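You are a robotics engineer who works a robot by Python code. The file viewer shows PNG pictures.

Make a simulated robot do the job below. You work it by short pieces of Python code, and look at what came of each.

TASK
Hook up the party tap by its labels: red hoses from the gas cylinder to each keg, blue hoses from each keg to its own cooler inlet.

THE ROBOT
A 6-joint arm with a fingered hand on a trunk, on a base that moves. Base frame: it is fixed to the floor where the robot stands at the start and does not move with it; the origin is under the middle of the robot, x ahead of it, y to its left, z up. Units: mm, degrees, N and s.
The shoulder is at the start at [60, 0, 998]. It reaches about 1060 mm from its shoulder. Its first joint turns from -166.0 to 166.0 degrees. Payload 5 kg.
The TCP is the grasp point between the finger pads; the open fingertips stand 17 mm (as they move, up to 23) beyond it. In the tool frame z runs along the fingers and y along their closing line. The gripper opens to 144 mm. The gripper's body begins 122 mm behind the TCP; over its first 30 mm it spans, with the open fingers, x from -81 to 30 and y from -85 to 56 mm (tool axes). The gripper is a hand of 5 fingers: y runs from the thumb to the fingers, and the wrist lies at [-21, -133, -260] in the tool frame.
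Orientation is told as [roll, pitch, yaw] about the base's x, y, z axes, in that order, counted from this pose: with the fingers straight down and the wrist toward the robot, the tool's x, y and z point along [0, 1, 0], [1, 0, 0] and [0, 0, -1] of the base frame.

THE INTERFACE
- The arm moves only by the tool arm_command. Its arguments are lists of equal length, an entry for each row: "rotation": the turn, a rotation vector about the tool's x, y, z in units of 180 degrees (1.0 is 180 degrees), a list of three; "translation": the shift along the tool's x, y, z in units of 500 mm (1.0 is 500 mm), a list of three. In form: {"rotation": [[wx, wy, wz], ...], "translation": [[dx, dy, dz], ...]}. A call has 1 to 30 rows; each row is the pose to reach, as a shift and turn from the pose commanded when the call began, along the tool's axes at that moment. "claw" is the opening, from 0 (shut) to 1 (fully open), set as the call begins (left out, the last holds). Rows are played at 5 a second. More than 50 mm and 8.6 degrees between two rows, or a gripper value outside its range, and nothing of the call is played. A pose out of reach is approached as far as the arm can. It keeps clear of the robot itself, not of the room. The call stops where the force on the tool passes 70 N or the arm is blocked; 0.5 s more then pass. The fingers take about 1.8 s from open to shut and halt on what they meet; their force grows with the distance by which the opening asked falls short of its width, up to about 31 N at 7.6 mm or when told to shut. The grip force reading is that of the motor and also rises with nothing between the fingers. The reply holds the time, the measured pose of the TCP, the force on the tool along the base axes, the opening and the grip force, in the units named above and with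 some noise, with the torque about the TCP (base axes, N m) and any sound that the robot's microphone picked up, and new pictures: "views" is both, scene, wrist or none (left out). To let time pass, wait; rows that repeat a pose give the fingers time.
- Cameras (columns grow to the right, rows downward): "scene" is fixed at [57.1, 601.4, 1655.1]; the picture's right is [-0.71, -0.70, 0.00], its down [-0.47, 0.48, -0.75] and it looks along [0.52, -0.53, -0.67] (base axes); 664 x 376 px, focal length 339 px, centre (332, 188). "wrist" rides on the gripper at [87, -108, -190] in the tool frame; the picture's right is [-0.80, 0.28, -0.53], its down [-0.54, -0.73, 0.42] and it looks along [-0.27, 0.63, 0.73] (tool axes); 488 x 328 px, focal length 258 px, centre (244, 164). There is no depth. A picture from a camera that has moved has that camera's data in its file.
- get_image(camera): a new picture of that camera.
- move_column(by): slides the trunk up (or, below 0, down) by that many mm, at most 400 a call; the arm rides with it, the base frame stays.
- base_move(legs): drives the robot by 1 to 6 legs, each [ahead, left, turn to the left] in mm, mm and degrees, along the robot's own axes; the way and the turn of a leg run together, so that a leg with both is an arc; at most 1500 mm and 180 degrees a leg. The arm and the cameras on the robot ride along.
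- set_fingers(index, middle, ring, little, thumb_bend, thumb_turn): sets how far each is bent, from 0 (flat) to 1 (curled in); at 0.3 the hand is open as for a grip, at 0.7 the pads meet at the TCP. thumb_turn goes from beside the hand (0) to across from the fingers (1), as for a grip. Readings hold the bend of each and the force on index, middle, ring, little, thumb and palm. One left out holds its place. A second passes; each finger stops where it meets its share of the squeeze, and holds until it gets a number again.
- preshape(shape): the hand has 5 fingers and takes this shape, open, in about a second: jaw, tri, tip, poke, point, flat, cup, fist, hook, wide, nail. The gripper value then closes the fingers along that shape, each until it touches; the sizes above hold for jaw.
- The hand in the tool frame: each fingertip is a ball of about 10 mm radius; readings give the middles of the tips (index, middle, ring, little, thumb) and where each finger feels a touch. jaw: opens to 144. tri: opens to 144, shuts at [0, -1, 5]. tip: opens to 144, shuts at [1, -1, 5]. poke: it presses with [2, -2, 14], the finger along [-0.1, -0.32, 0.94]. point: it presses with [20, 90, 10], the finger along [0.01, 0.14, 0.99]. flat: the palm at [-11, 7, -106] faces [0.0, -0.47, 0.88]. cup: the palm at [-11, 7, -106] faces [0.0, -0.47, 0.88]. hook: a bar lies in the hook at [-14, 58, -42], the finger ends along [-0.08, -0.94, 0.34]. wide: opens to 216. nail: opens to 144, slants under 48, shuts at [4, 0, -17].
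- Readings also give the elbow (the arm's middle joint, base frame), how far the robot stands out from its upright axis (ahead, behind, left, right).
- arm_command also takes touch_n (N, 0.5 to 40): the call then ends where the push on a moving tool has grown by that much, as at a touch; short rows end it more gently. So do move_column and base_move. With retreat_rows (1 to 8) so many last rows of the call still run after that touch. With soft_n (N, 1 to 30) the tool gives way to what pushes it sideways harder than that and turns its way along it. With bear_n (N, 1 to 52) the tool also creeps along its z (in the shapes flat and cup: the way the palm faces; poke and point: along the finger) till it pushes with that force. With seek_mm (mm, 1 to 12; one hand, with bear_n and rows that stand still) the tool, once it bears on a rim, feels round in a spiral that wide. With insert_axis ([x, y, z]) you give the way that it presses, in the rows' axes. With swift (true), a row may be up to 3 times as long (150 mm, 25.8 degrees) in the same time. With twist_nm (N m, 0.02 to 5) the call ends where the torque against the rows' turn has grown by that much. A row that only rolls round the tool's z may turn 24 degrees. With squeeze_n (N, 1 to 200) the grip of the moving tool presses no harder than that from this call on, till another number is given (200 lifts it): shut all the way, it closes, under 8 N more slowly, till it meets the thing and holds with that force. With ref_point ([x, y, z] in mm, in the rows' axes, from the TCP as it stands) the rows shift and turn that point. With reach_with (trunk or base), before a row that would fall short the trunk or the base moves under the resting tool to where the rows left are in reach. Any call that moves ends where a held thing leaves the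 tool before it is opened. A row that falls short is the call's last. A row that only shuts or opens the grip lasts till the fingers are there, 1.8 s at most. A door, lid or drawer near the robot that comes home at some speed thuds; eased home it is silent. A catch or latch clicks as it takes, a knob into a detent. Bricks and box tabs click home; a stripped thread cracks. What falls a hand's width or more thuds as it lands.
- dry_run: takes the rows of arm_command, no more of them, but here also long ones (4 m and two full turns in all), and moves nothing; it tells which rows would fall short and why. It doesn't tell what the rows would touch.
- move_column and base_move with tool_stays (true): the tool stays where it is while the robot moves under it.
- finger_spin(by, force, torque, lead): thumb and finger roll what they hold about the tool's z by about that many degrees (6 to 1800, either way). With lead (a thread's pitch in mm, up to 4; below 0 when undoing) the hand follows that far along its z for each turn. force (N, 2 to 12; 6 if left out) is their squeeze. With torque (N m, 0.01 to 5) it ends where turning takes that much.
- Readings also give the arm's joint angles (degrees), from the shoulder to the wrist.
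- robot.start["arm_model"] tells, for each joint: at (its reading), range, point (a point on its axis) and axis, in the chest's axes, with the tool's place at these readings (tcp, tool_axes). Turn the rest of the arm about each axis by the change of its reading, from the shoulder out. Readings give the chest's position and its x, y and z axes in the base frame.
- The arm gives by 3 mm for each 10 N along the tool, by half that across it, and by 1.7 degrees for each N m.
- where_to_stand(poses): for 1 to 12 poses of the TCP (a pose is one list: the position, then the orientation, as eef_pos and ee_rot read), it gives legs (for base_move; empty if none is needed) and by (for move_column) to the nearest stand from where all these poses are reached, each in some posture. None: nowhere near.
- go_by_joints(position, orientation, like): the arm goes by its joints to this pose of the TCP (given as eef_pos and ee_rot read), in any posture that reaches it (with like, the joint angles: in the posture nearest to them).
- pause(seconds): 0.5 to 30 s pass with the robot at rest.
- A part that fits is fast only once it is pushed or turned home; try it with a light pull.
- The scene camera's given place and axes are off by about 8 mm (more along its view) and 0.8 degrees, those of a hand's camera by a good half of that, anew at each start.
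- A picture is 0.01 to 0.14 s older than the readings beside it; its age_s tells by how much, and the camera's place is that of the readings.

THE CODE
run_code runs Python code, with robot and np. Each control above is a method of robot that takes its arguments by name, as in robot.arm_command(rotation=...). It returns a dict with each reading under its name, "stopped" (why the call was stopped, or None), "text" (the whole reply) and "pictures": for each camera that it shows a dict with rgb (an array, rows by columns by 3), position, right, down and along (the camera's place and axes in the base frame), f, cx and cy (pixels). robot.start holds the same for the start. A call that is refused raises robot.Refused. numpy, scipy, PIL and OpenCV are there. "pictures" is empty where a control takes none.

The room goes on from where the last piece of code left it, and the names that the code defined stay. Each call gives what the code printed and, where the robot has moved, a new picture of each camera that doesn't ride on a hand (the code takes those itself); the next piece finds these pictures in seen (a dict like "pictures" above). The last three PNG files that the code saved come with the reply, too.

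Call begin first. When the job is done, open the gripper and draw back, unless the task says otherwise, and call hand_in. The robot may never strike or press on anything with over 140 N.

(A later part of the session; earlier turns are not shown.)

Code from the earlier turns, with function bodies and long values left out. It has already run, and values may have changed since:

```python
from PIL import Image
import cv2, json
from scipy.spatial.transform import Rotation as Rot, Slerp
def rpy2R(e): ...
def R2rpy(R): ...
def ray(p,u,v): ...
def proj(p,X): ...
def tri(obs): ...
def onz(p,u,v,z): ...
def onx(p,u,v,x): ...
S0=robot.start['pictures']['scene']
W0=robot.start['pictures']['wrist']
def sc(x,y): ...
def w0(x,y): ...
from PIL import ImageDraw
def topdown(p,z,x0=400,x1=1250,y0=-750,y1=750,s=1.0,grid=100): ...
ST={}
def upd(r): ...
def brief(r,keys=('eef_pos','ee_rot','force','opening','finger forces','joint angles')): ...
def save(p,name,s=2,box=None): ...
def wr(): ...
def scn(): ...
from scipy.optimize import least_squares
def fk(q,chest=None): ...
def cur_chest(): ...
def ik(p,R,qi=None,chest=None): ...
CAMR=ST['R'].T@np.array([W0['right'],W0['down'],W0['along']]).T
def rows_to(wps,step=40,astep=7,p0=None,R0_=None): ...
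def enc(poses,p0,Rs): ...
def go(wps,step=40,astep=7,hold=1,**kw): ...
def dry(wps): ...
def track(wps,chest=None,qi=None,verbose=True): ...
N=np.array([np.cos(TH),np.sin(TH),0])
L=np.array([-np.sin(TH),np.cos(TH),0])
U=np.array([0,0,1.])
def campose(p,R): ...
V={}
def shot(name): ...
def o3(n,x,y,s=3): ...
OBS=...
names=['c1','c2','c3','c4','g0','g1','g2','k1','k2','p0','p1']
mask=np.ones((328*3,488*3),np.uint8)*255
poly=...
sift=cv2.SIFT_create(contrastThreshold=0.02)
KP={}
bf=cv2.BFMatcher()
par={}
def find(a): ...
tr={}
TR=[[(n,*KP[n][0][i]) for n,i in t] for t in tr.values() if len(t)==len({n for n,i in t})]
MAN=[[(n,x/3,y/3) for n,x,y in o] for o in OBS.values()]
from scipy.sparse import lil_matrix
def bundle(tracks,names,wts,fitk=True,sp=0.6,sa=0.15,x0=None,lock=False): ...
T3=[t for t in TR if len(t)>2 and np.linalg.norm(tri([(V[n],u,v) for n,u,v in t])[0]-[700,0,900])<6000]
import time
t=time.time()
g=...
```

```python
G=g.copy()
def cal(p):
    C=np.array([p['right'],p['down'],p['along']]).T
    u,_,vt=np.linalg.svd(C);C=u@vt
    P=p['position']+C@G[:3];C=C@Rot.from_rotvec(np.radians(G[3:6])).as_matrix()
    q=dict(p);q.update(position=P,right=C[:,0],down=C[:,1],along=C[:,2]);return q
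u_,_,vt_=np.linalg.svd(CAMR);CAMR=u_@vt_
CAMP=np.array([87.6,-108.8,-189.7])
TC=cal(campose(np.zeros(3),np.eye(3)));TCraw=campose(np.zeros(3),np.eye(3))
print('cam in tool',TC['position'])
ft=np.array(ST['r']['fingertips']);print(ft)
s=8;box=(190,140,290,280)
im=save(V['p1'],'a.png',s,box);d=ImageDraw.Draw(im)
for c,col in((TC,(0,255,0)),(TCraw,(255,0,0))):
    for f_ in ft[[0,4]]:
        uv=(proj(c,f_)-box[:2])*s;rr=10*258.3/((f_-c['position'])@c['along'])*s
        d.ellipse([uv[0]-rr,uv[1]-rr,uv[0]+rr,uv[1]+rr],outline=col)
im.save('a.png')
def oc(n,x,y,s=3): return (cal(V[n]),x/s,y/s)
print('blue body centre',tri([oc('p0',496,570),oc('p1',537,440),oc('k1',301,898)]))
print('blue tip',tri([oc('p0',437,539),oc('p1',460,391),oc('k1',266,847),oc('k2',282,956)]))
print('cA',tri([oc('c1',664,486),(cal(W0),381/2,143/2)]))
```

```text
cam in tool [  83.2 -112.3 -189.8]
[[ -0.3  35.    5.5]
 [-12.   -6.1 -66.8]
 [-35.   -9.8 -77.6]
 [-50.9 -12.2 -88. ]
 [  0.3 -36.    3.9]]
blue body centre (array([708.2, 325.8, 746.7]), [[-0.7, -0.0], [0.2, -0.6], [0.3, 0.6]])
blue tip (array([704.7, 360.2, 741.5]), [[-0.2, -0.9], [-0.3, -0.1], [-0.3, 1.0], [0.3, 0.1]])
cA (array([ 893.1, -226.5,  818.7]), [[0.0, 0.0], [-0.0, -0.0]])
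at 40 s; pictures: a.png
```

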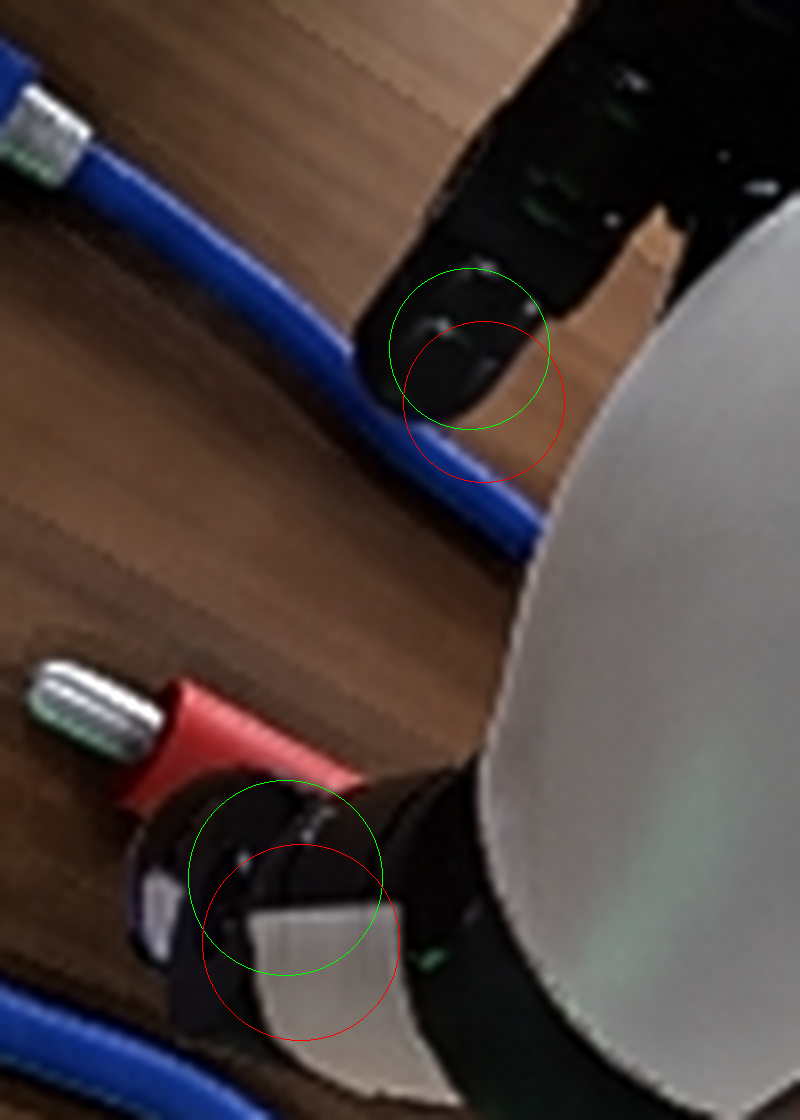

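```python
def tipoverlay(p,ft,name,box=(190,140,290,280),s=7,idx=(0,4)):
    im=save(p,name,s,box);im=Image.fromarray((255*(np.array(im)/255.)**0.6).astype('u1'));d=ImageDraw.Draw(im)
    for f_ in np.array(ft)[list(idx)]:
        uv=(proj(TC,f_)-box[:2])*s;rr=10*258.3/((f_-TC['position'])@TC['along'])*s
        d.ellipse([uv[0]-rr,uv[1]-rr,uv[0]+rr,uv[1]+rr],outline=(0,255,0))
    im.save(name);return im
tipoverlay(V['c2'],[[4.1, 20.4, -16.7],[3.5, -21.6, -18.2]],'a.png',idx=(0,1))
r=go([((770,200,800),rpy2R((0,0,10)))],claw=0.14,hold=2);brief(r)
r=go([((770,200,745),rpy2R((0,0,10)))],step=3,touch_n=3,hold=0);brief(r);print(r['text'])
shot('t1');tipoverlay(V['t1'],r['fingertips'],'b.png')
```

```text
stopped: None | eef_pos=[769.3, 200.4, 798.2] ee_rot=[-0.2, 0.1, 10.3] force=[-0.7, -0.1, 0.0] opening=18.0 finger forces=[0.1, 0.1, 0.0, 0.0, 0.0, 0.0] joint angles=[-15.0, 36.3, 0.0, 88.0, -14.7, 22.0, 6.7]
stopped: stopped in row 16: the force on the tool changed by as much as was asked; the commanded pose now lies on the row's line, as far along as the tool got | eef_pos=[770.3, 200.6, 758.9] ee_rot=[-0.1, -0.4, 9.9] force=[0.8, -0.5, -0.2] opening=19.3 finger forces=[0.0, 0.0, 0.0, 0.0, 1.1, 0.1] joint angles=[-15.0, 39.7, 0.0, 89.0, -16.8, 16.6, 12.2]
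clock: 45.0
eef_pos: [770.3, 200.6, 758.9]
ee_rot: [-0.1, -0.4, 9.9]
force: [0.8, -0.5, -0.2]
ft_torque: [-0.02, 0.01, -0.01]
opening: 19.3
gripper_force: 0.0
shape: tip
bend: [0.64, 0.93, 0.95, 0.96, 0.65, 1.0]
finger forces: [0.0, 0.0, 0.0, 0.0, 1.1, 0.1]
fingertips: [[1.1, 18.6, 4.6], [-11.4, -5.0, -67.0], [-35.4, -10.1, -78.3], [-52.3, -11.4, -88.6], [-0.2, -22.1, 4.5]]
touch: [-, -, -, -, [5.8, -26.2, 18.2]]
joint angles: [-15.0, 39.7, 0.0, 89.0, -16.8, 16.6, 12.2]
elbow: [308.1, 63.1, 1245.3]
joints allow a turn about the tool's z of: [0.0, 0.0]
trunk travel left (down, up): [-407.0, 183.0]
robot x, y, heading: [-2.9, -1.0, 0.3]
stands out: [834.0, 319.0, 319.0, 319.0]
chest position: [2.3, 0.8, 998.3]
chest axes: [[1.0, 0.0, -0.0015], [0.0, 1.0, -0.0009], [0.0015, 0.0009, 1.0]]
stopped in row 16: the force on the tool changed by as much as was asked; the commanded pose now lies on the row's line, as far along as the tool got
at 45 s; pictures: scene, a.png, b.png
```

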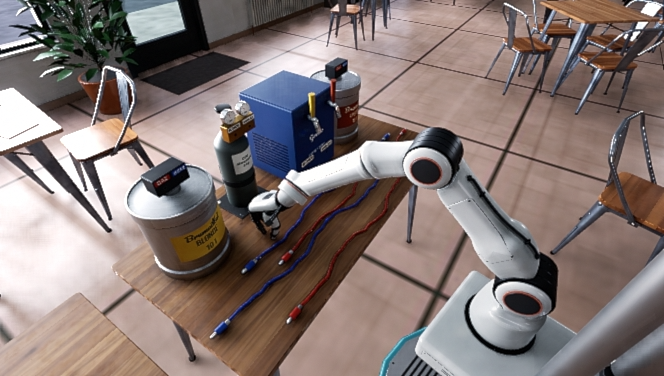

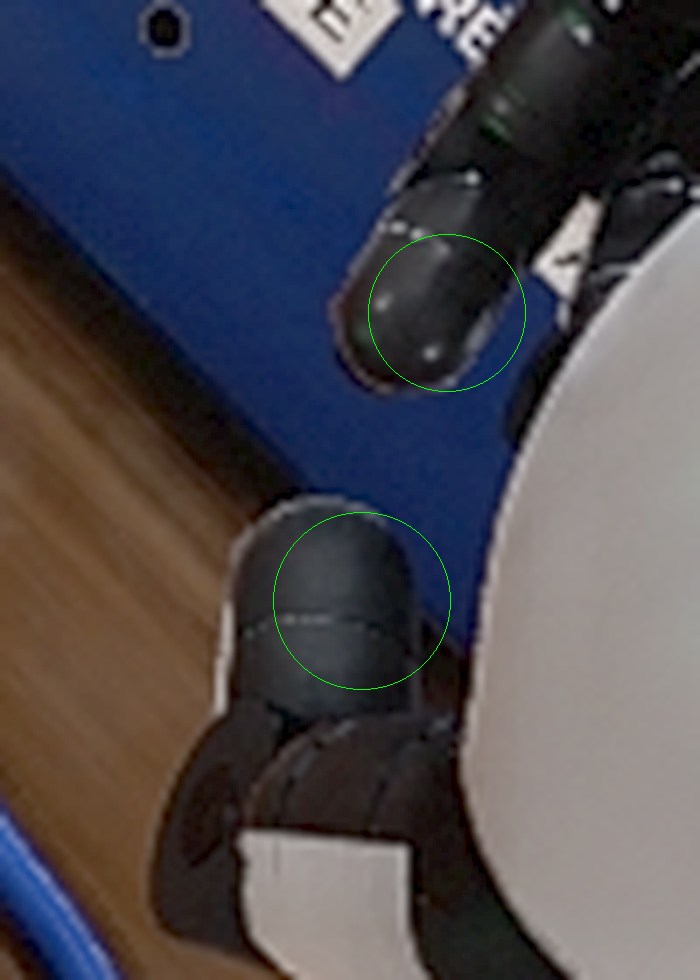

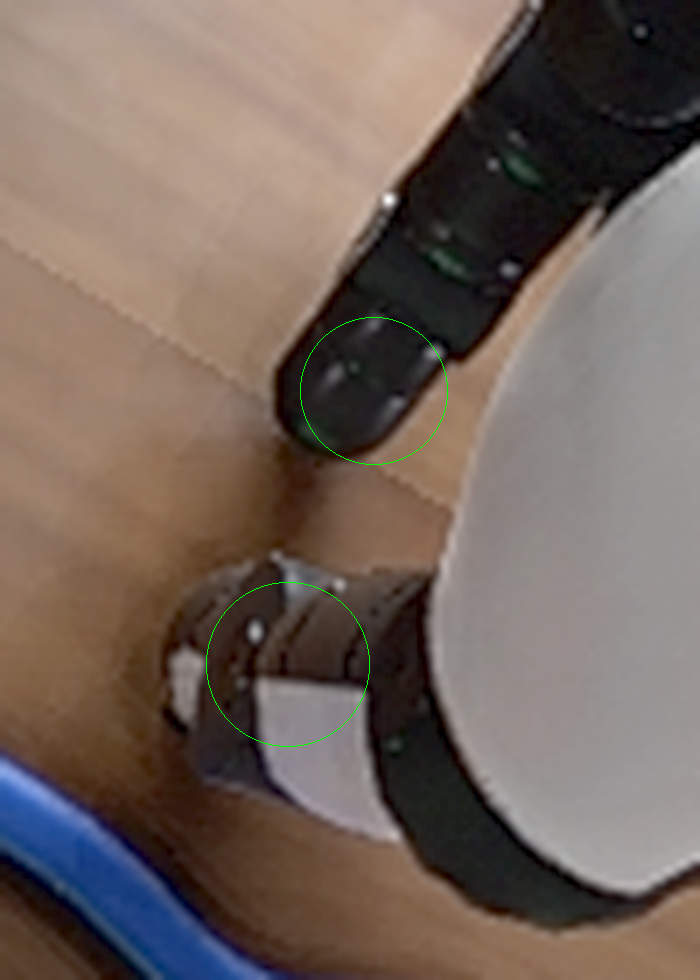

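```python
ZT=740.5
r=go([((760,200,860),rpy2R((0,0,10)))]);brief(r)
def Rg(psi,a,rho=0,pitch=0):
    psi,a,rho,pitch=np.radians([psi,a,rho,pitch])
    p=np.array([np.cos(psi),np.sin(psi),0]);s=np.cross(U,p)
    p,u0=np.cos(pitch)*p+np.sin(pitch)*U,np.cos(pitch)*U-np.sin(pitch)*p
    u=np.cos(rho)*u0+np.sin(rho)*s;s2=np.cos(rho)*s-np.sin(rho)*u0
    return np.array([np.cos(a)*p+np.sin(a)*u,-s2,np.sin(a)*p-np.cos(a)*u]).T
def T(n,l,z): return n*N+l*L+z*U
def nl(X): return np.array([X@N,X@L,X[2]])
POS={'pickBF':(T(750,200,752),Rg(100,30)),'pickRF':(T(675,115,752),Rg(100,30)),'pickBN':(T(675,395,752),Rg(100,30)),'pickRN':(T(530,240,752),Rg(100,30)),
'cA':(T(843,-379,810),Rg(10,30,35)),'cB':(T(843,-253,810),Rg(10,30,35)),'rB':(T(911,8,1075),Rg(10,30)),'rA':(T(911,-54,1075),Rg(10,30)),
'kLG':(T(900,275,1055),Rg(14,30)),'kLB':(T(903,222,1055),Rg(14,30)),'kRG':(T(913,-587,1055),Rg(10,30)),'kRB':(T(913,-640,1055),Rg(10,30)),
'regr':(T(650,-450,752),Rg(10,30)),'rev':(T(600,-400,752),Rg(-80,30))}
def chest_at(x,y,z,h=0): return np.array([x,y,z],float),Rot.from_euler('z',h,degrees=True).as_matrix()
def iks(p,R,ch):
    out=[]
    for q5,q6,q7 in ((0,45,0),(60,45,-60),(-60,45,60),(-100,60,130),(100,60,-130)):
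        az=-np.degrees(np.arctan2(p[1]-ch[0][1],p[0]-ch[0][0]-60))
        q,e=ik(p,R,np.array([az,25,0,80,q5,q6,q7]),ch)
        if e<1: return q,e
    return q,e
for ch in [(150,-100,998),(150,-100,850)]:
    print(ch)
    for k,(p,R) in POS.items():
        q,e=iks(p,R,chest_at(*ch));print('  ',k,q,round(e))
```

```text
stopped: None | eef_pos=[761.1, 200.2, 857.9] ee_rot=[0.3, 0.1, 9.8] force=[0.6, 0.8, -0.6] opening=19.5 finger forces=[0.0, 0.0, 0.0, 0.1, 0.0, 0.0] joint angles=[-15.0, 30.4, 0.0, 88.3, -14.0, 28.3, 3.3]
(150, -100, 998)
   pickBF [-33.5  29.3   0.  117.3 -26.5 -16.6  70.9] 0
   pickRF [ -26.    19.2    0.   135.1  139.    26.4 -123.1] 0
   pickBN [-57.3  35.    0.  106.9  57.2 -14.1   4. ] 0
   pickRN [-57.5  13.2   0.  145.1  31.2 -29.7  39.6] 0
   cA [  -8.6   40.7    0.   108.3 -127.7   77.9  152.3] 0
   cB [ -22.7   41.9    0.   105.8 -118.1   86.9  146.3] 0
   rB [-35.7  32.7   0.   60.7 -76.4  98.5 100.7] 0
   rA [-30.5  27.8   0.   68.2 -73.4  91.2 101.9] 0
   kLG [ -55.    55.5    0.    29.7  164.  -110.5   -8.7] 35
   kLB [ -51.6   49.5    0.    39.   164.  -107.9   -9.8] 24
   kRG [ 19.   37.4   0.   56.2 -41.5  54.8  68.2] 0
   kRB [ 22.9  44.4   0.   44.7 -37.7  57.7  60.1] 0
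   regr [ 20.3  18.7   0.  136.   55.2 -29.5  25.4] 0
   rev [  2.1  39.3   0.   99.  -60.4  95.2 166.1] 0
(150, -100, 850)
   pickBF [-33.5  12.9   0.  114.7  45.3  11.3 -13.7] 0
   pickRF [-26.   -1.5   0.  132.2  67.3  15.4 -43.1] 0
   pickBN [-57.2  20.3   0.  104.5 -49.4  16.   93.9] 0
   pickRN [-57.5 -11.1   0.  141.9 -72.2  12.3 119.2] 0
   cA [ -8.6  23.6   0.  109.2 102.7 -73.8  -2.9] 0
   cB [-22.7  25.2   0.  106.6 117.5 -86.8   0.3] 0
   rB [ -37.    32.     0.    44.7  164.  -108.6  -25.2] 25
   rA [-30.4  35.8   0.   34.5 -83.5 116.   72. ] 0
   kLG [ -55.4   52.7    0.    17.   164.  -115.7  -17.2] 63
   kLB [ -52.4   49.1    0.    22.3  164.  -116.   -18.1] 50
   kRG [ 16.3  34.5   0.   45.4 164.  -64.5 -78.6] 34
   kRB [ 19.8  38.9   0.   39.8 164.  -62.  -82. ] 43
   regr [ 20.3  -2.2   0.  133.1 -78.3  22.5 128.5] 0
   rev [  2.1  25.6   0.   96.6 -68.9 114.3 148.7] 0
at 46 s; pictures: scene
```

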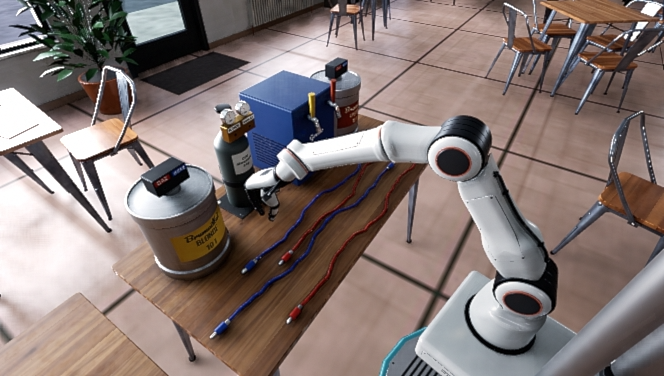

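```python
S1=seen['scene']
for nm,(u,v,z) in {'chair seat corner':(604,208,450),'chair seat2':(625,178,450),'chair seat3':(650,238,450),'chair leg':(566,243,0),'tbl leg R':(408,241,0),'tbl leg L':(192,360,0),'tblFR':(443,140,740),'tbl FL':(268,376,740),'tbl BL':(112,268,740)}.items():
    X=onz(S0,u,v,z);print(nm,X,nl(X))
save(S0,'a.png',3,(350,100,664,376))
```

```text
chair seat corner [  -78.6 -1207.2   450. ] [ -287.  -1175.2   450. ]
chair seat2 [  -98.2 -1552.3   450. ] [ -366.2 -1511.7   450. ]
chair seat3 [ -281.7 -1135.3   450. ] [ -474.5 -1069.1   450. ]
chair leg [  -43.6 -1371.4     0. ] [ -281.1 -1343.      0. ]
tbl leg R [ 666.1 -699.4   -0. ] [ 534.5 -804.5   -0. ]
tbl leg L [976.2 597.5   0. ] [1065.1  418.9    0. ]
tblFR [ 633.3 -752.3  740. ] [ 493.1 -850.9  740. ]
tbl FL [394.2 485.5 740. ] [472.5 409.7 740. ]
tbl BL [1008.   637.5  740. ] [1103.4  452.8  740. ]
at 46 s; pictures: a.png
```

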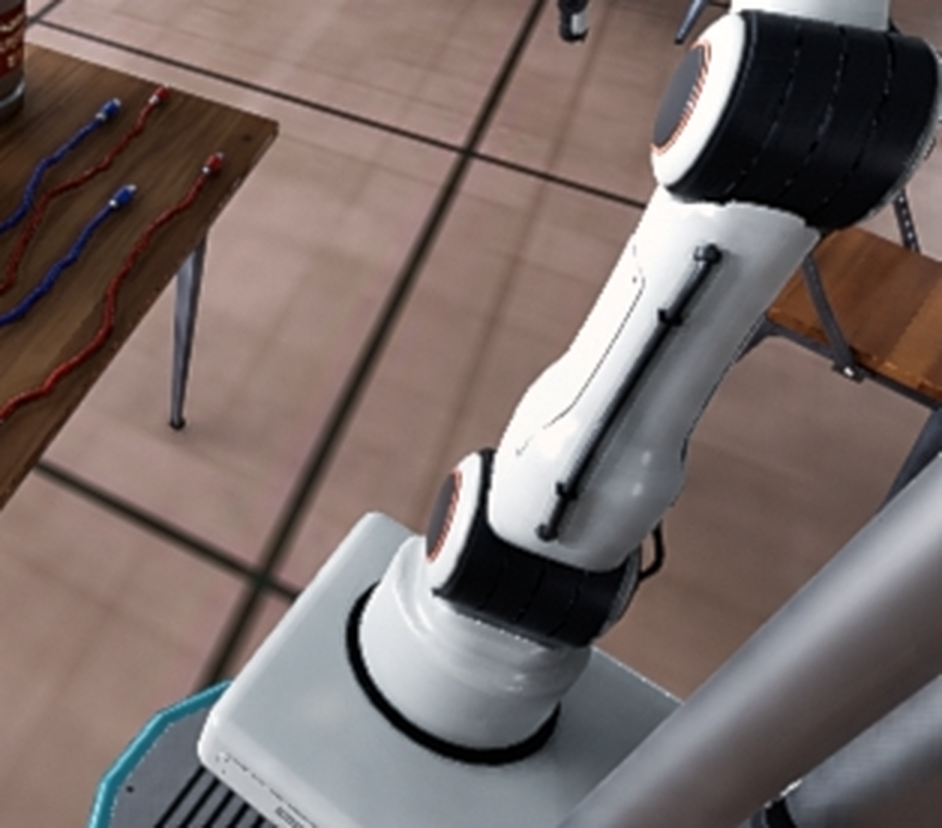

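```python
r=go([((620,150,950),rpy2R((0,0,10))),((480,-50,1000),rpy2R((0,0,10)))]);brief(r)
r=upd(robot.base_move(legs=[[160,-260,0]]));print(r['text'])
print({a:b for a,b in r['pictures']['scene'].items() if a!='rgb'})
```

```text
stopped: None | eef_pos=[481.1, -52.9, 1002.3] ee_rot=[0.1, 0.2, 10.4] force=[-0.4, 0.2, 0.9] opening=19.4 finger forces=[0.0, 0.0, 0.1, 0.1, 0.0, 0.0] joint angles=[18.5, -21.8, 0.0, 128.2, 11.9, 50.3, -55.8]
clock: 51.8
eef_pos: [641.0, -311.9, 1002.3]
ee_rot: [0.1, 0.2, 10.5]
force: [0.3, -0.2, 0.5]
ft_torque: [0.01, -0.03, 0.0]
opening: 19.4
gripper_force: 0.0
shape: tip
bend: [0.64, 0.93, 0.95, 0.96, 0.65, 1.0]
finger forces: [0.1, 0.0, 0.0, 0.0, 0.0, 0.0]
fingertips: [[1.1, 18.6, 4.6], [-11.4, -5.0, -67.0], [-35.4, -10.1, -78.3], [-52.3, -11.4, -88.6], [-0.2, -22.1, 4.5]]
joint angles: [18.6, -21.7, 0.0, 128.2, 12.0, 50.3, -55.9]
elbow: [128.2, -228.4, 1343.0]
trunk travel left (down, up): [-407.0, 183.0]
robot x, y, heading: [164.4, -263.1, 0.3]
stands out: [545.0, 319.0, 319.0, 319.0]
chest position: [160.9, -259.3, 997.4]
chest axes: [[1.0, 0.0015, -0.0001], [-0.0015, 1.0, -0.0005], [0.0001, 0.0005, 1.0]]
{'position': array([  57.1,  601.4, 1655.1]), 'right': array([-0.7, -0.7,  0. ]), 'down': array([-0.5,  0.5, -0.7]), 'along': array([ 0.5, -0.5, -0.7]), 'f': 338.9, 'cx': 332.0, 'cy': 188.0, 'age_s': 0.051}
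at 52 s; pictures: scene
```

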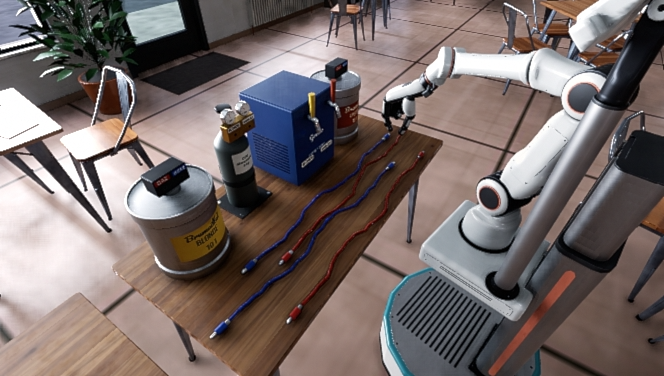

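```python
kR=[T(930,-587,1055),T(930,-640,1055)]
seq=[('r0',T(700,-600,1080),rpy2R((0,-15,15))),('r1',T(800,-690,1085),rpy2R((0,-15,30))),('r2',T(810,-690,1075),rpy2R((10,-15,0))),('r3',T(830,-660,1080),Rg(40,45,10)),('r4',T(850,-640,1075),Rg(10,45,0))]
for n,pos,R in seq:
    c=campose(pos,R);print(n,nl(c['position']),proj(c,kR[0]),proj(c,kR[1]))
q=None
for i in range(len(seq)): track([(pos,R) for n,pos,R in seq[:i+1]])
```

```text
r0 [ 538.8 -526.2 1235.1] [256.8 122.8] [280.9 142.2]
r1 [ 625.1 -660.4 1240.1] [216.  124.6] [242.8 151.8]
r2 [ 664.3 -610.2 1242. ] [159.9 121.1] [201.9 138.2]
r3 [ 696.9 -573.8 1254.2] [134.  226.2] [176.9 199.4]
r4 [ 777.8 -531.2 1271.1] [148.9 266.5] [175.  217.2]
end q [ 36.1   5.3   0.   97.1  34.7  60.8 -90.9] worst err 0.0 jump 10
end q [ 37.2  38.9   0.   49.1  23.8  87.3 -99.3] worst err 0.0 jump 21
end q [ 34.7  27.6   0.   69.1  30.5  59.2 -68.1] worst err 0.0 jump 21
end q [ 29.1  13.9   0.   96.8  61.1  20.6 -27.5] worst err 0.0 jump 21
end q [ 14.2  13.6   0.   94.2 -54.   30.3 107.8] worst err 0.0 jump 59
at 52 s; pictures: none, as the robot has not moved
```

```python
def dbox(P,lo,hi):
    d=np.maximum(np.maximum(np.array(lo)-P,P-np.array(hi)),0);return np.linalg.norm(d,axis=-1)
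def dcyl(P,c,r,zt):
    a=np.maximum(np.linalg.norm(P[:,:2]-c,axis=1)-r,0);b=np.maximum(P[:,2]-zt,0);return np.hypot(a,b)
OB={'table':lambda P:dbox(P,(475,-850,700),(1110,450,ZT)),'cooler':lambda P:dbox(P,(860,-440,700),(1110,-190,1085)),
'tapY':lambda P:dbox(P,(780,-268,985),(860,-238,1145)),'tapR':lambda P:dbox(P,(780,-394,985),(860,-364,1145)),
'kegL':lambda P:dcyl(P,(945,255),120,1022),'cplL':lambda P:dbox(P,(918,195,1000),(972,305,1090)),
'kegR':lambda P:dcyl(P,(958,-615),120,1022),'cplR':lambda P:dbox(P,(930,-670,1000),(985,-558,1090)),
'cyl':lambda P:dcyl(P,(995,-22),60,1170),'reg':lambda P:dbox(P,(928,-85,1055),(975,40,1170))}
HS=np.array([(0,20,4,10),(0,-20,4,10),(10,40,-45,13),(-13,35,-32,12),(-37,30,-38,12),(-58,25,-52,12),(15,35,-100,20),(-60,25,-105,22),(0,-45,-45,15),(0,-55,-105,30),(-25,-15,-137,57),(-21,-75,-185,50),(-21,-133,-260,55),(85,-110,-190,25)],float)
HN=['idx','th','idxPIP','midPIP','ringPIP','litPIP','idxMCP','litMCP','thIP','thenar','palm','heel','wrist','cam']+['fore']*5
M_=np.array([N,L,U])
def clear(p,R,q=None,chest=None,skip=()):
    P=p+HS[:,:3]@R.T;rad=HS[:,3]
    if q is not None:
        pts=fk(q,chest)[2];P=np.r_[P,[pts[5]+(pts[4]-pts[5])*k/4 for k in range(1,6)]];rad=np.r_[rad,[55]*5]
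    P=P@M_.T;best=(1e9,)
    for k,f in OB.items():
        d=f(P)-rad
        for j in skip: d[j]=1e9
        i=d.argmin()
        if d[i]<best[0]: best=(round(d[i]),k,HN[i])
    return best
def jpath(wps,qi=None,chest=None,qends=None):
    q=np.array(ST['r']['joint angles']) if qi is None else qi
    pa,Ra=fk(q,chest)[:2];out=[];qs=[]
    if qi is None: off=ST['p']-pa;pa=ST['p']
    else: off=np.zeros(3)
    for i,(pb,Rb) in enumerate(wps):
        best=None
        for sd in [q]+[np.r_[q[:4],a,b,c] for a,b,c in ((0,45,0),(70,45,-70),(-70,45,70),(-120,60,140),(120,60,-140))]:
            qn,e=ik(pb,Rb,sd,chest)
            if e<1.5 and qn[5]>0 and (best is None or np.abs(qn-q).max()<np.abs(best-q).max()): best=qn
            if best is not None and sd is q: break
        if best is None: raise RuntimeError('no IK for wp %d: %s %.1f'%(i,qn,e))
        n=max(2,int(np.ceil(max(np.abs(best-q).max()/8,np.linalg.norm(pb-pa)/35,np.degrees(Rot.from_matrix(Ra.T@Rb).magnitude())/6))))
        for k in range(1,n+1):
            qq=q+(best-q)*k/n;Rk=fk(qq,chest)[1];out.append((pa+(pb-pa)*k/n,Rk if k<n else Rb));qs.append(qq)
        q=best;pa,Ra=pb,Rb
    return out,qs
def check(poses,qi=None,chest=None,skip=()):
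    q=np.array(ST['r']['joint angles']) if qi is None else qi;w=0;jump=0;cl=(1e9,);q6=999
    for i,(p,R) in enumerate(poses):
        qn,e=ik(p,R,q,chest);w=max(w,e);jump=max(jump,np.abs(qn-q).max());q=qn;q6=min(q6,q[5])
        c=clear(p,R,q,chest,skip)
        if c[0]<cl[0]: cl=c+(i,)
    print('rows',len(poses),'end q',q,'err %.1f jump %.0f minq6 %.0f'%(w,jump,q6),'clear',cl)
    return w,cl[0],q
def goj(wps,minclear=15,skip=(),**kw):
    poses,qs=jpath(wps);w,c,q=check(poses,skip=skip)
    assert w<3 and c>=minclear,'unsafe'
    kw.setdefault('hold',3)
    return go(poses,step=45,astep=8,**kw)
for n,pos,R in seq[:3]:
    r=goj([(pos,R)]);brief(r);shot(n)
save(V['r0'],'a.png',3);save(V['r1'],'b.png',3);save(V['r2'],'c.png',3)
```

```text
rows 7 end q [ 36.1   5.3   0.   97.1  34.7  60.8 -90.9] err 0.0 jump 7 minq6 52 clear (122, 'kegR', 'idx', 6)
stopped: None | eef_pos=[793.3, -470.4, 1078.7] ee_rot=[0.0, -14.9, 14.8] force=[-0.4, 0.3, -0.4] opening=19.4 finger forces=[0.0, 0.0, 0.1, 0.0, 0.0, 0.0] joint angles=[35.9, 4.9, 0.0, 97.7, 34.9, 60.3, -90.7]
rows 7 end q [ 37.1  38.6   0.   49.7  23.9  87.  -99.4] err 0.0 jump 10 minq6 63 clear (63, 'kegR', 'idx', 6)
stopped: None | eef_pos=[908.3, -540.4, 1084.7] ee_rot=[0.1, -15.2, 30.0] force=[0.1, 0.2, -0.2] opening=19.4 finger forces=[0.0, 0.0, 0.0, 0.0, 0.0, 0.1] joint angles=[37.1, 38.3, 0.0, 50.0, 24.3, 86.9, -99.6]
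rows 5 end q [ 34.6  27.1   0.   69.7  30.6  59.  -68.1] err 0.0 jump 6 minq6 59 clear (52, 'kegR', 'idx', 4)
stopped: None | eef_pos=[918.5, -537.9, 1074.0] ee_rot=[9.8, -15.1, 0.0] force=[-0.1, 0.3, -0.7] opening=19.4 finger forces=[0.0, 0.0, 0.1, 0.0, 0.0, 0.0] joint angles=[34.5, 27.1, 0.0, 69.7, 30.6, 58.9, -68.1]
at 58 s; pictures: scene, a.png, b.png, c.png
```

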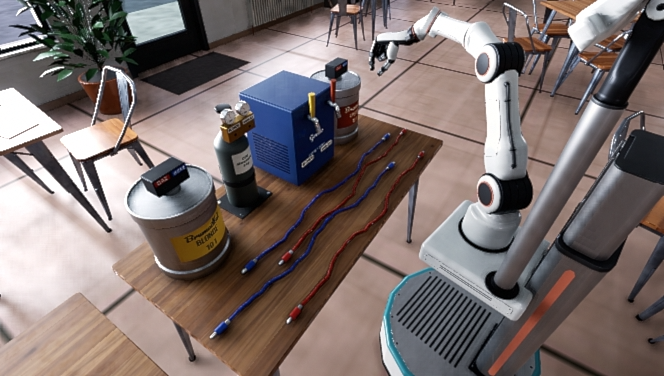

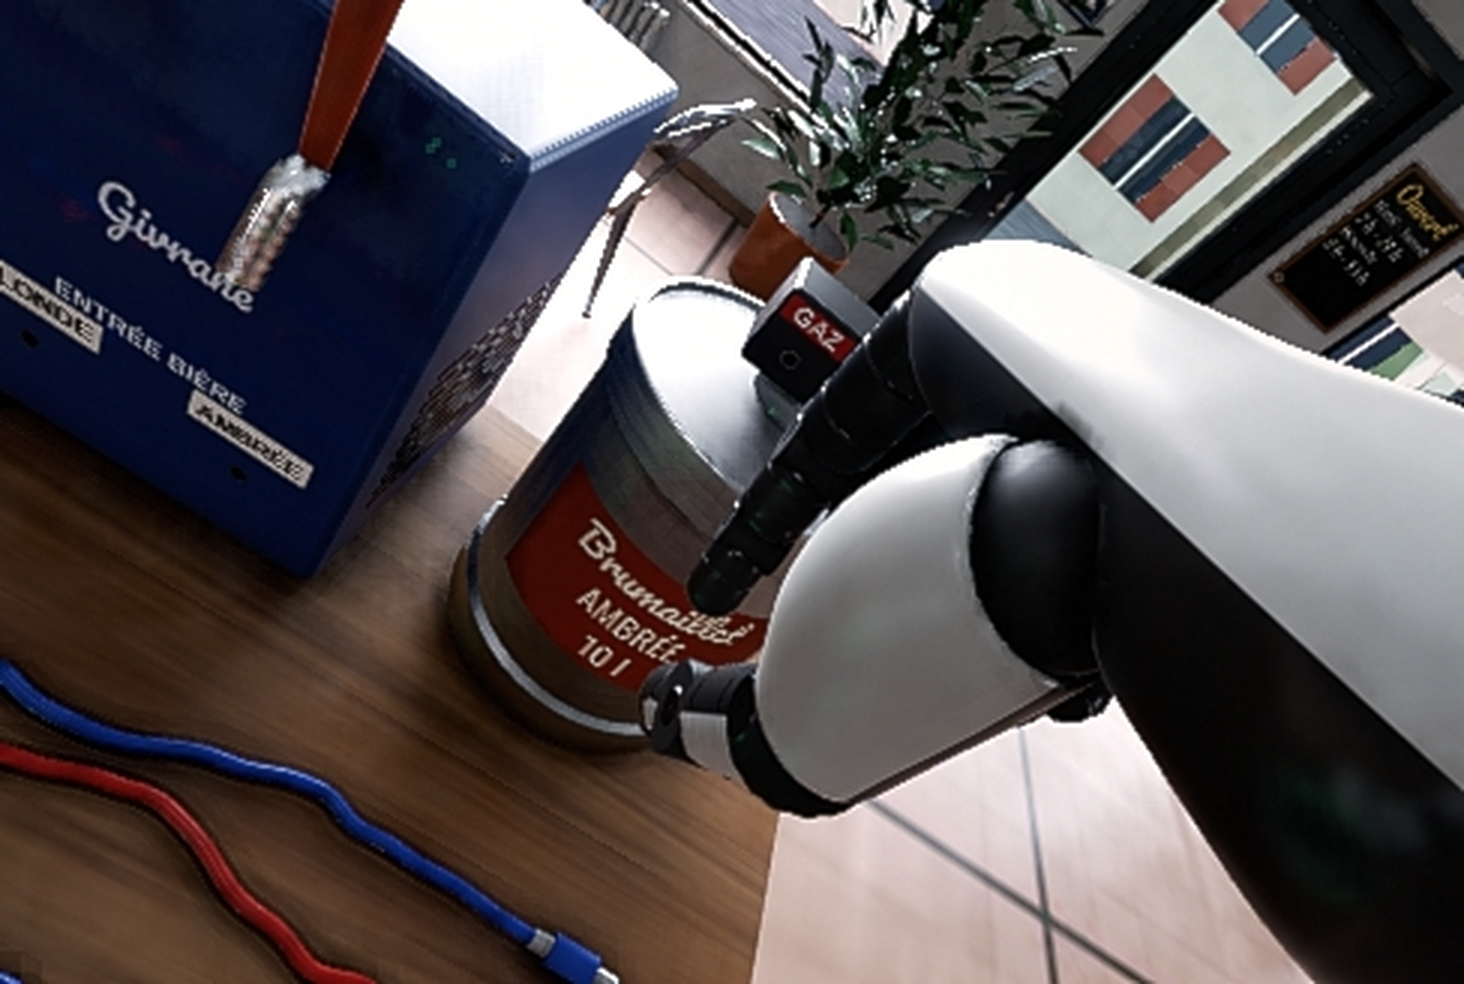

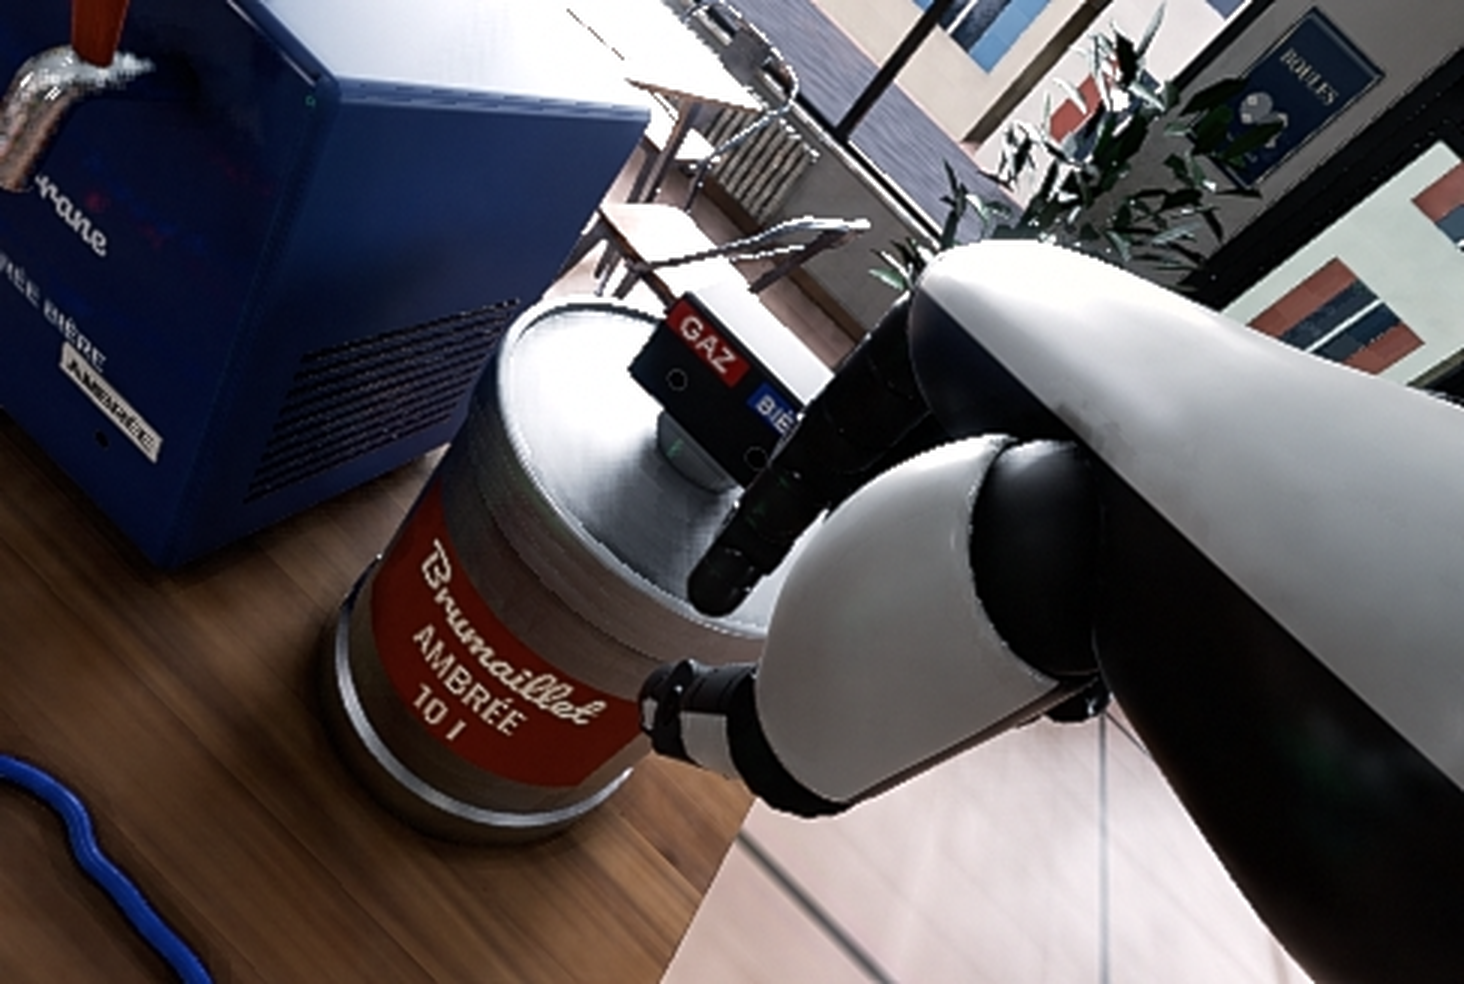

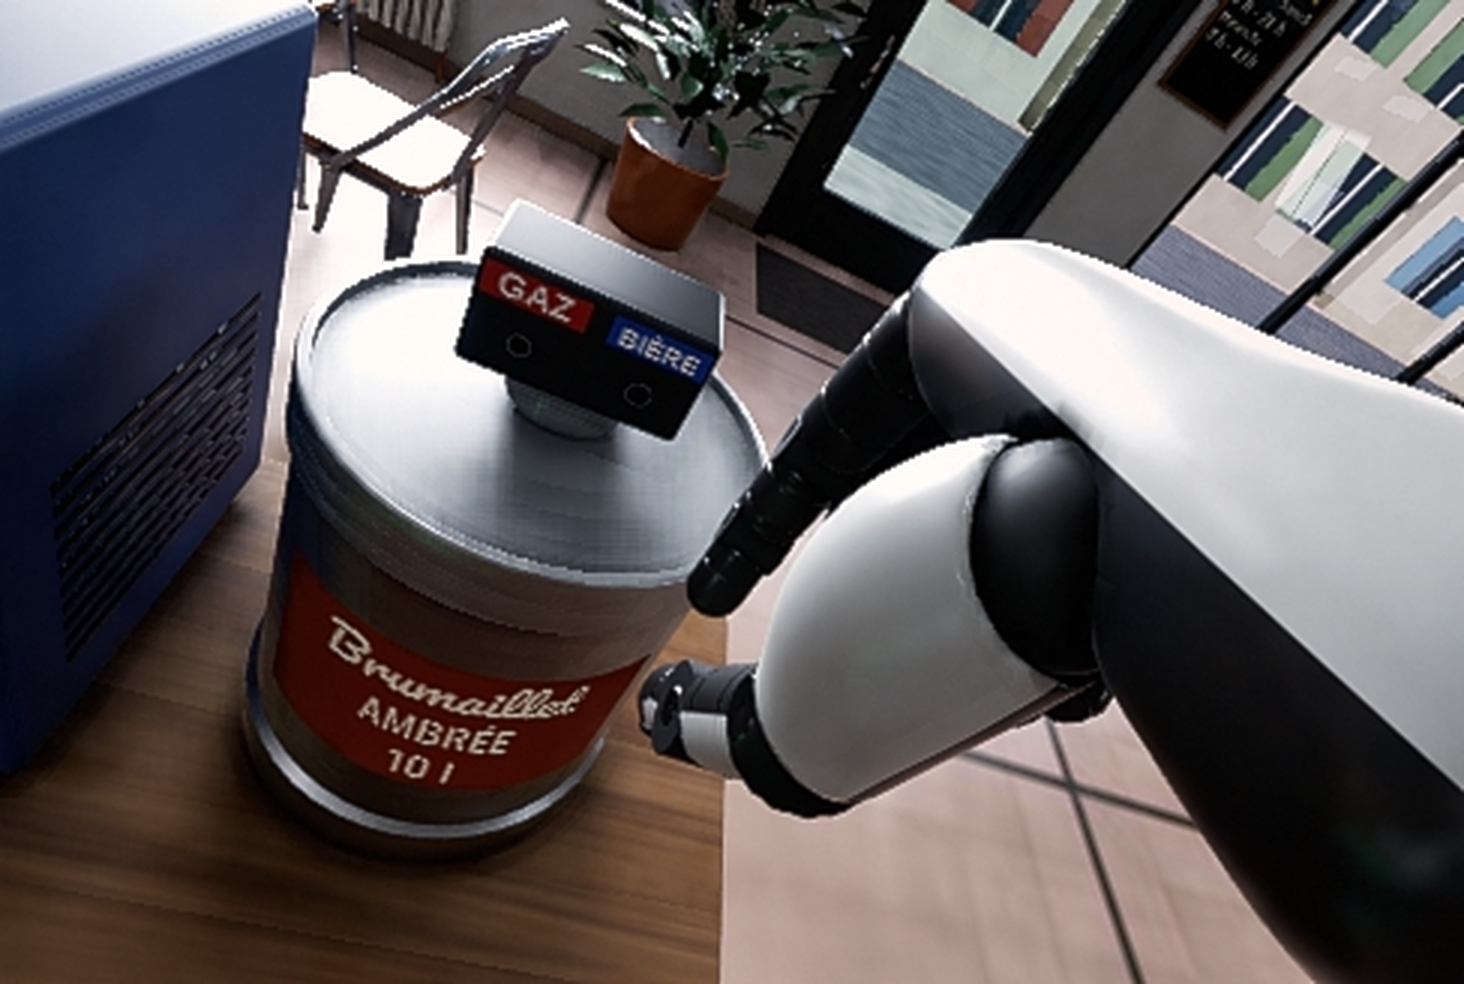

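```python
print(nl(tri([oc('r0',790,359),oc('r1',677,379),oc('r2',518,345)])[0]),nl(tri([oc('r1',756,457),oc('r2',638,395)])[0]))
seq=[('r3',T(840,-680,1075),Rg(50,25,0)),('r4',T(850,-640,1075),Rg(10,30,0)),('r5',T(850,-640,1075),Rg(10,40,40))]
for n,pos,R in seq:
    r=goj([(pos,R)]);brief(r);shot(n)
save(V['r3'],'a.png',3);save(V['r4'],'b.png',3);save(V['r5'],'c.png',3)
```

```text
[ 946.2 -600.6 1052.3] [ 947.  -654.3 1052.3]
rows 9 end q [27.3 26.5  0.  68.2  2.9 51.3  0.2] err 0.0 jump 8 minq6 51 clear (41, 'kegR', 'idx', 7)
stopped: None | eef_pos=[946.0, -524.7, 1076.0] ee_rot=[24.9, 0.3, -40.1] force=[0.4, 0.5, 0.7] opening=19.4 finger forces=[0.0, 0.0, 0.0, 0.0, 0.0, 0.1] joint angles=[27.3, 26.6, 0.0, 67.6, 2.3, 52.1, 0.4]
rows 11 end q [ 12.   19.9   0.   79.3 -49.   53.3  81.1] err 0.0 jump 8 minq6 53 clear (38, 'kegR', 'idx', 4)
stopped: None | eef_pos=[946.2, -480.8, 1075.3] ee_rot=[30.1, -0.3, -79.6] force=[-0.8, 0.0, -0.3] opening=19.4 finger forces=[0.0, 0.0, 0.1, 0.0, 0.0, 0.1] joint angles=[11.9, 19.4, 0.0, 80.1, -49.2, 52.6, 81.6]
rows 11 end q [   4.2   17.3    0.   105.9 -130.2   59.1  144. ] err 0.0 jump 9 minq6 56 clear (10, 'tapR', 'cam', 10)
Traceback (most recent call last):
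  File "code25", line 5, in <module>
    r=goj([(pos,R)]);brief(r);shot(n)
  File "code24", line 52, in goj
    assert w<3 and c>=minclear,'unsafe'
           ^^^^^^^^^^^^^^^^^^^
AssertionError: unsafe
at 64 s; pictures: scene
```

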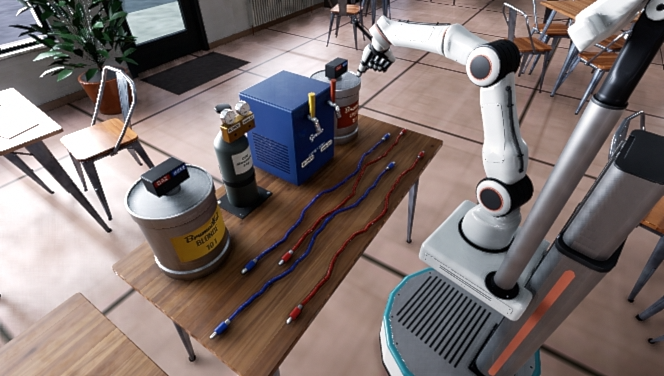

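```python
seq=[('r5',T(860,-700,1085),Rg(10,45,35)),('r6',T(850,-660,1085),Rg(10,35,-30))]
for n,pos,R in seq:
    r=goj([(pos,R)]);brief(r);shot(n)
def grid(ns,name,s=1.6):
    ims=[np.array(save(V[n],'tmp.jpg',s)) for n in ns]
    Image.fromarray(np.vstack([np.hstack(ims[i:i+2]) for i in range(0,len(ims),2)])).save(name)
grid(['r3','r4','r5','r6'],'a.png',1.5)
```

```text
rows 11 end q [  12.3   18.9    0.   101.3 -132.1   45.3  155.3] err 0.0 jump 9 minq6 45 clear (38, 'kegR', 'th', 2)
stopped: None | eef_pos=[968.3, -541.1, 1085.3] ee_rot=[45.0, -35.0, -80.1] force=[-1.2, 0.7, 0.6] opening=19.4 finger forces=[0.1, 0.1, 0.1, 0.0, 0.0, 0.0] joint angles=[12.4, 19.0, 0.0, 101.1, -132.2, 45.2, 155.3]
rows 15 end q [ 24.6  29.3   0.   60.7 -13.2  71.5  53.8] err 0.0 jump 11 minq6 50 clear (34, 'tapR', 'wrist', 3)
stopped: None | eef_pos=[952.1, -502.8, 1085.3] ee_rot=[35.2, 30.3, -79.8] force=[-0.6, 0.2, -0.6] opening=19.4 finger forces=[0.0, 0.0, 0.1, 0.0, 0.0, 0.0] joint angles=[24.6, 29.5, 0.0, 60.3, -13.1, 71.7, 53.6]
at 70 s; pictures: scene, a.png
```

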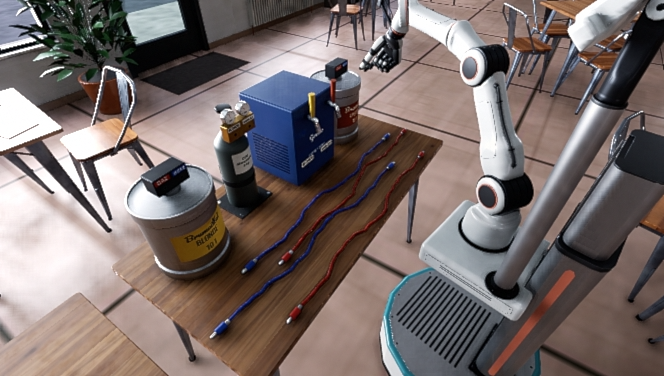

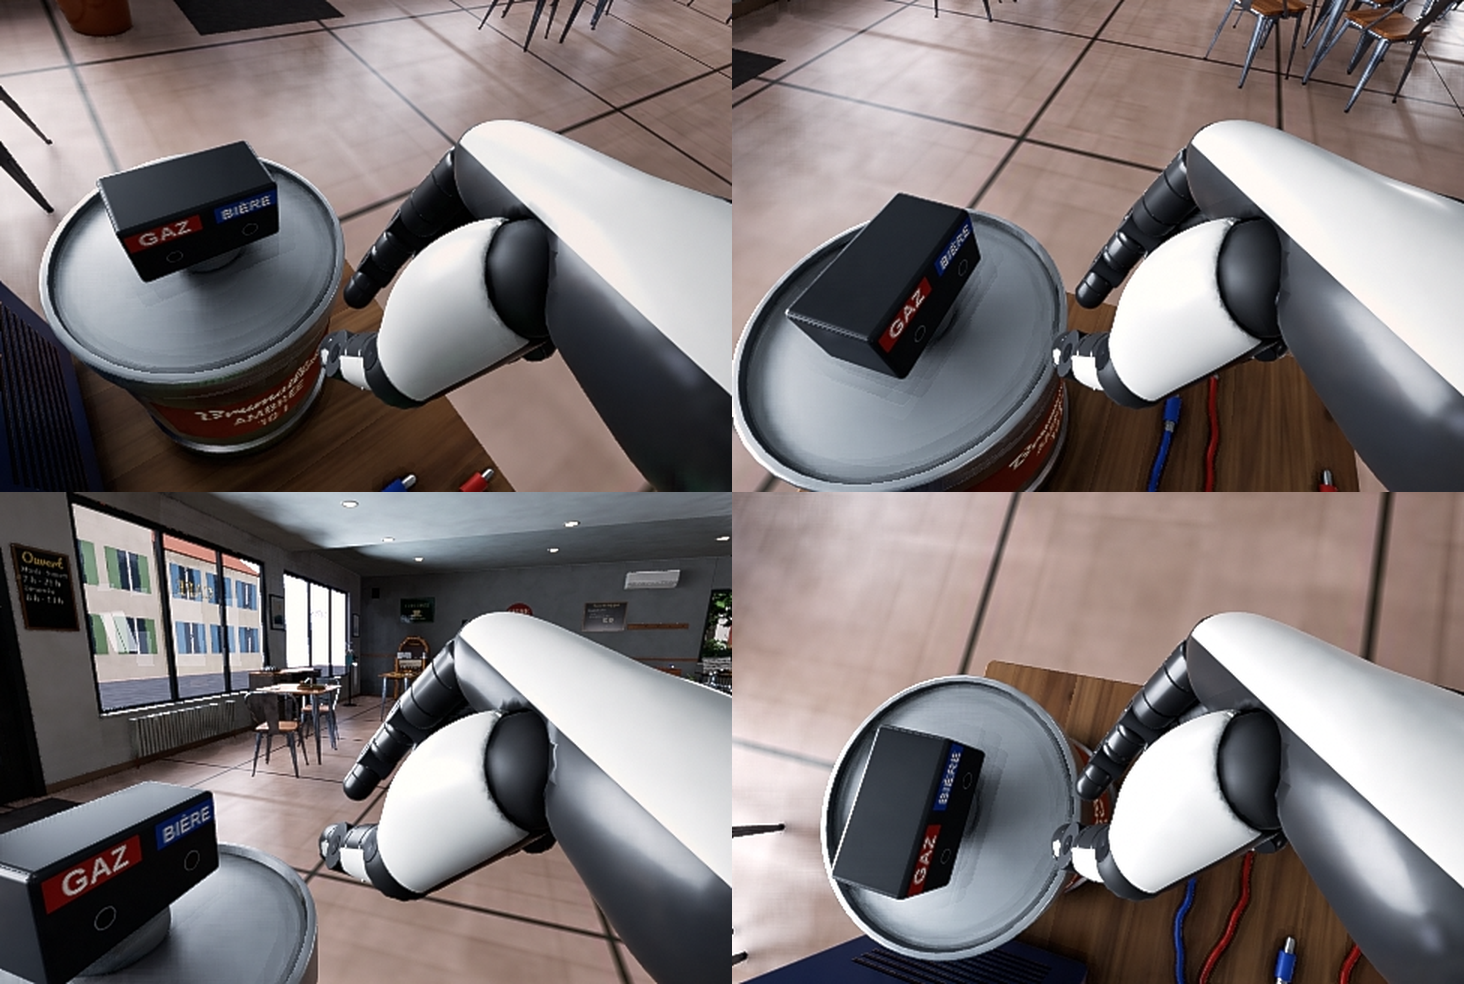

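```python
from scipy.ndimage import map_coordinates
from scipy.optimize import minimize
def circ(c,X,psi,r,k=32):
    s=np.array([-np.sin(np.radians(psi)),np.cos(np.radians(psi)),0]);t=np.linspace(0,2*np.pi,k,endpoint=False)
    return np.array([proj(c,X+r*(np.cos(a)*s+np.sin(a)*U)) for a in t])
def ringfit(p,X,psi,uv0=None,mode='ring',rng=2.5,r=5.8):
    c=cal(p);g=p['rgb'].astype(float).mean(2) if mode=='ring' else p['rgb'].astype(float).max(2);g=np.log(g+10)
    u0=proj(c,X);uv0=u0 if uv0 is None else np.array(uv0)
    def samp(pts,d): return map_coordinates(g,[pts[:,1]+d[1]-.5,pts[:,0]+d[0]-.5],order=1,mode='nearest')
    A=circ(c,X,psi,r);I=circ(c,X,psi,r-2);O=circ(c,X,psi,r+2)
    if mode=='ring': f=lambda d:-np.clip(samp(A,d)-.5*samp(I,d)-.5*samp(O,d),-.5,.6).mean()
    else:
        I=circ(c,X,psi,r-1.2);O=circ(c,X,psi,r+1);f=lambda d:-np.clip(samp(O,d)-samp(I,d),-1,1.2).mean()
    d0=uv0-u0;gs=np.arange(-rng,rng+.01,.25)
    b=min(((f(d0+[a,b_]),a,b_) for a in gs for b_ in gs));s=minimize(f,d0+b[1:],method='Nelder-Mead',options=dict(xatol=.02,initial_simplex=[d0+b[1:],d0+b[1:]+[.2,0],d0+b[1:]+[0,.2]]))
    return u0+s.x,A+s.x,-s.fun
def tiles(items,name,h=14,s=8,cols=6):
    out=[]
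    for p,uv,A,lab in items:
        x0,y0=int(uv[0])-h,int(uv[1])-h
        im=Image.fromarray(p['rgb']).crop((x0,y0,x0+2*h,y0+2*h)).resize((2*h*s,2*h*s),Image.BICUBIC)
        im=Image.fromarray((255*(np.array(im)/255.)**.6).astype('u1'));d=ImageDraw.Draw(im)
        for a in list(A[::2])+[uv]:
            x,y=(a-[x0,y0])*s;d.ellipse([x-1,y-1,x+1,y+1],fill=(0,255,0))
        d.text((2,2),lab,fill=(255,255,0));out.append(np.array(im))
    while len(out)%cols: out.append(out[0]*0)
    Image.fromarray(np.vstack([np.hstack(out[i:i+cols]) for i in range(0,len(out),cols)])).save(name)
OBS['kRG']=[('r0',790,359),('r1',677,379),('r2',518,345),('r3',350,513),('r4',(920-732)*2,334*2),('r5',210,(918-492)*2),('r6',(945-732)*2,(855-492)*2)]
OBS['kRB']=[('r1',756,457),('r2',638,395),('r3',500,458),('r4',(963-732)*2,267*2),('r5',383,(860-492)*2),('r6',(967-732)*2,(780-492)*2)]
OBS['cA']=[('c1',664,486),('r0',237,472),('r1',101,439)]
OBS['cB']=OBS['cB'][:7]+[('r0',30,339)]
OB2={};items=[]
for k in ['kRG','kRB','kLG','kLB','cA','cB','rA','rB']:
    X=tri([oc(*o) for o in OBS[k]])[0];OB2[k]=[]
    for n,x,y in OBS[k]:
        uv,A,sc_=ringfit(V[n],X,14 if k[:2]=='kL' else 10,(x/3,y/3),'ring' if k[0]=='k' else 'dark',rng=1.5)
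        OB2[k].append((n,*uv));items.append((V[n],uv,A,'%s %s %.2f'%(k,n,sc_)))
tiles(items,'a.png',h=12,s=7,cols=9)
```

```text
at 70 s; pictures: a.png
```

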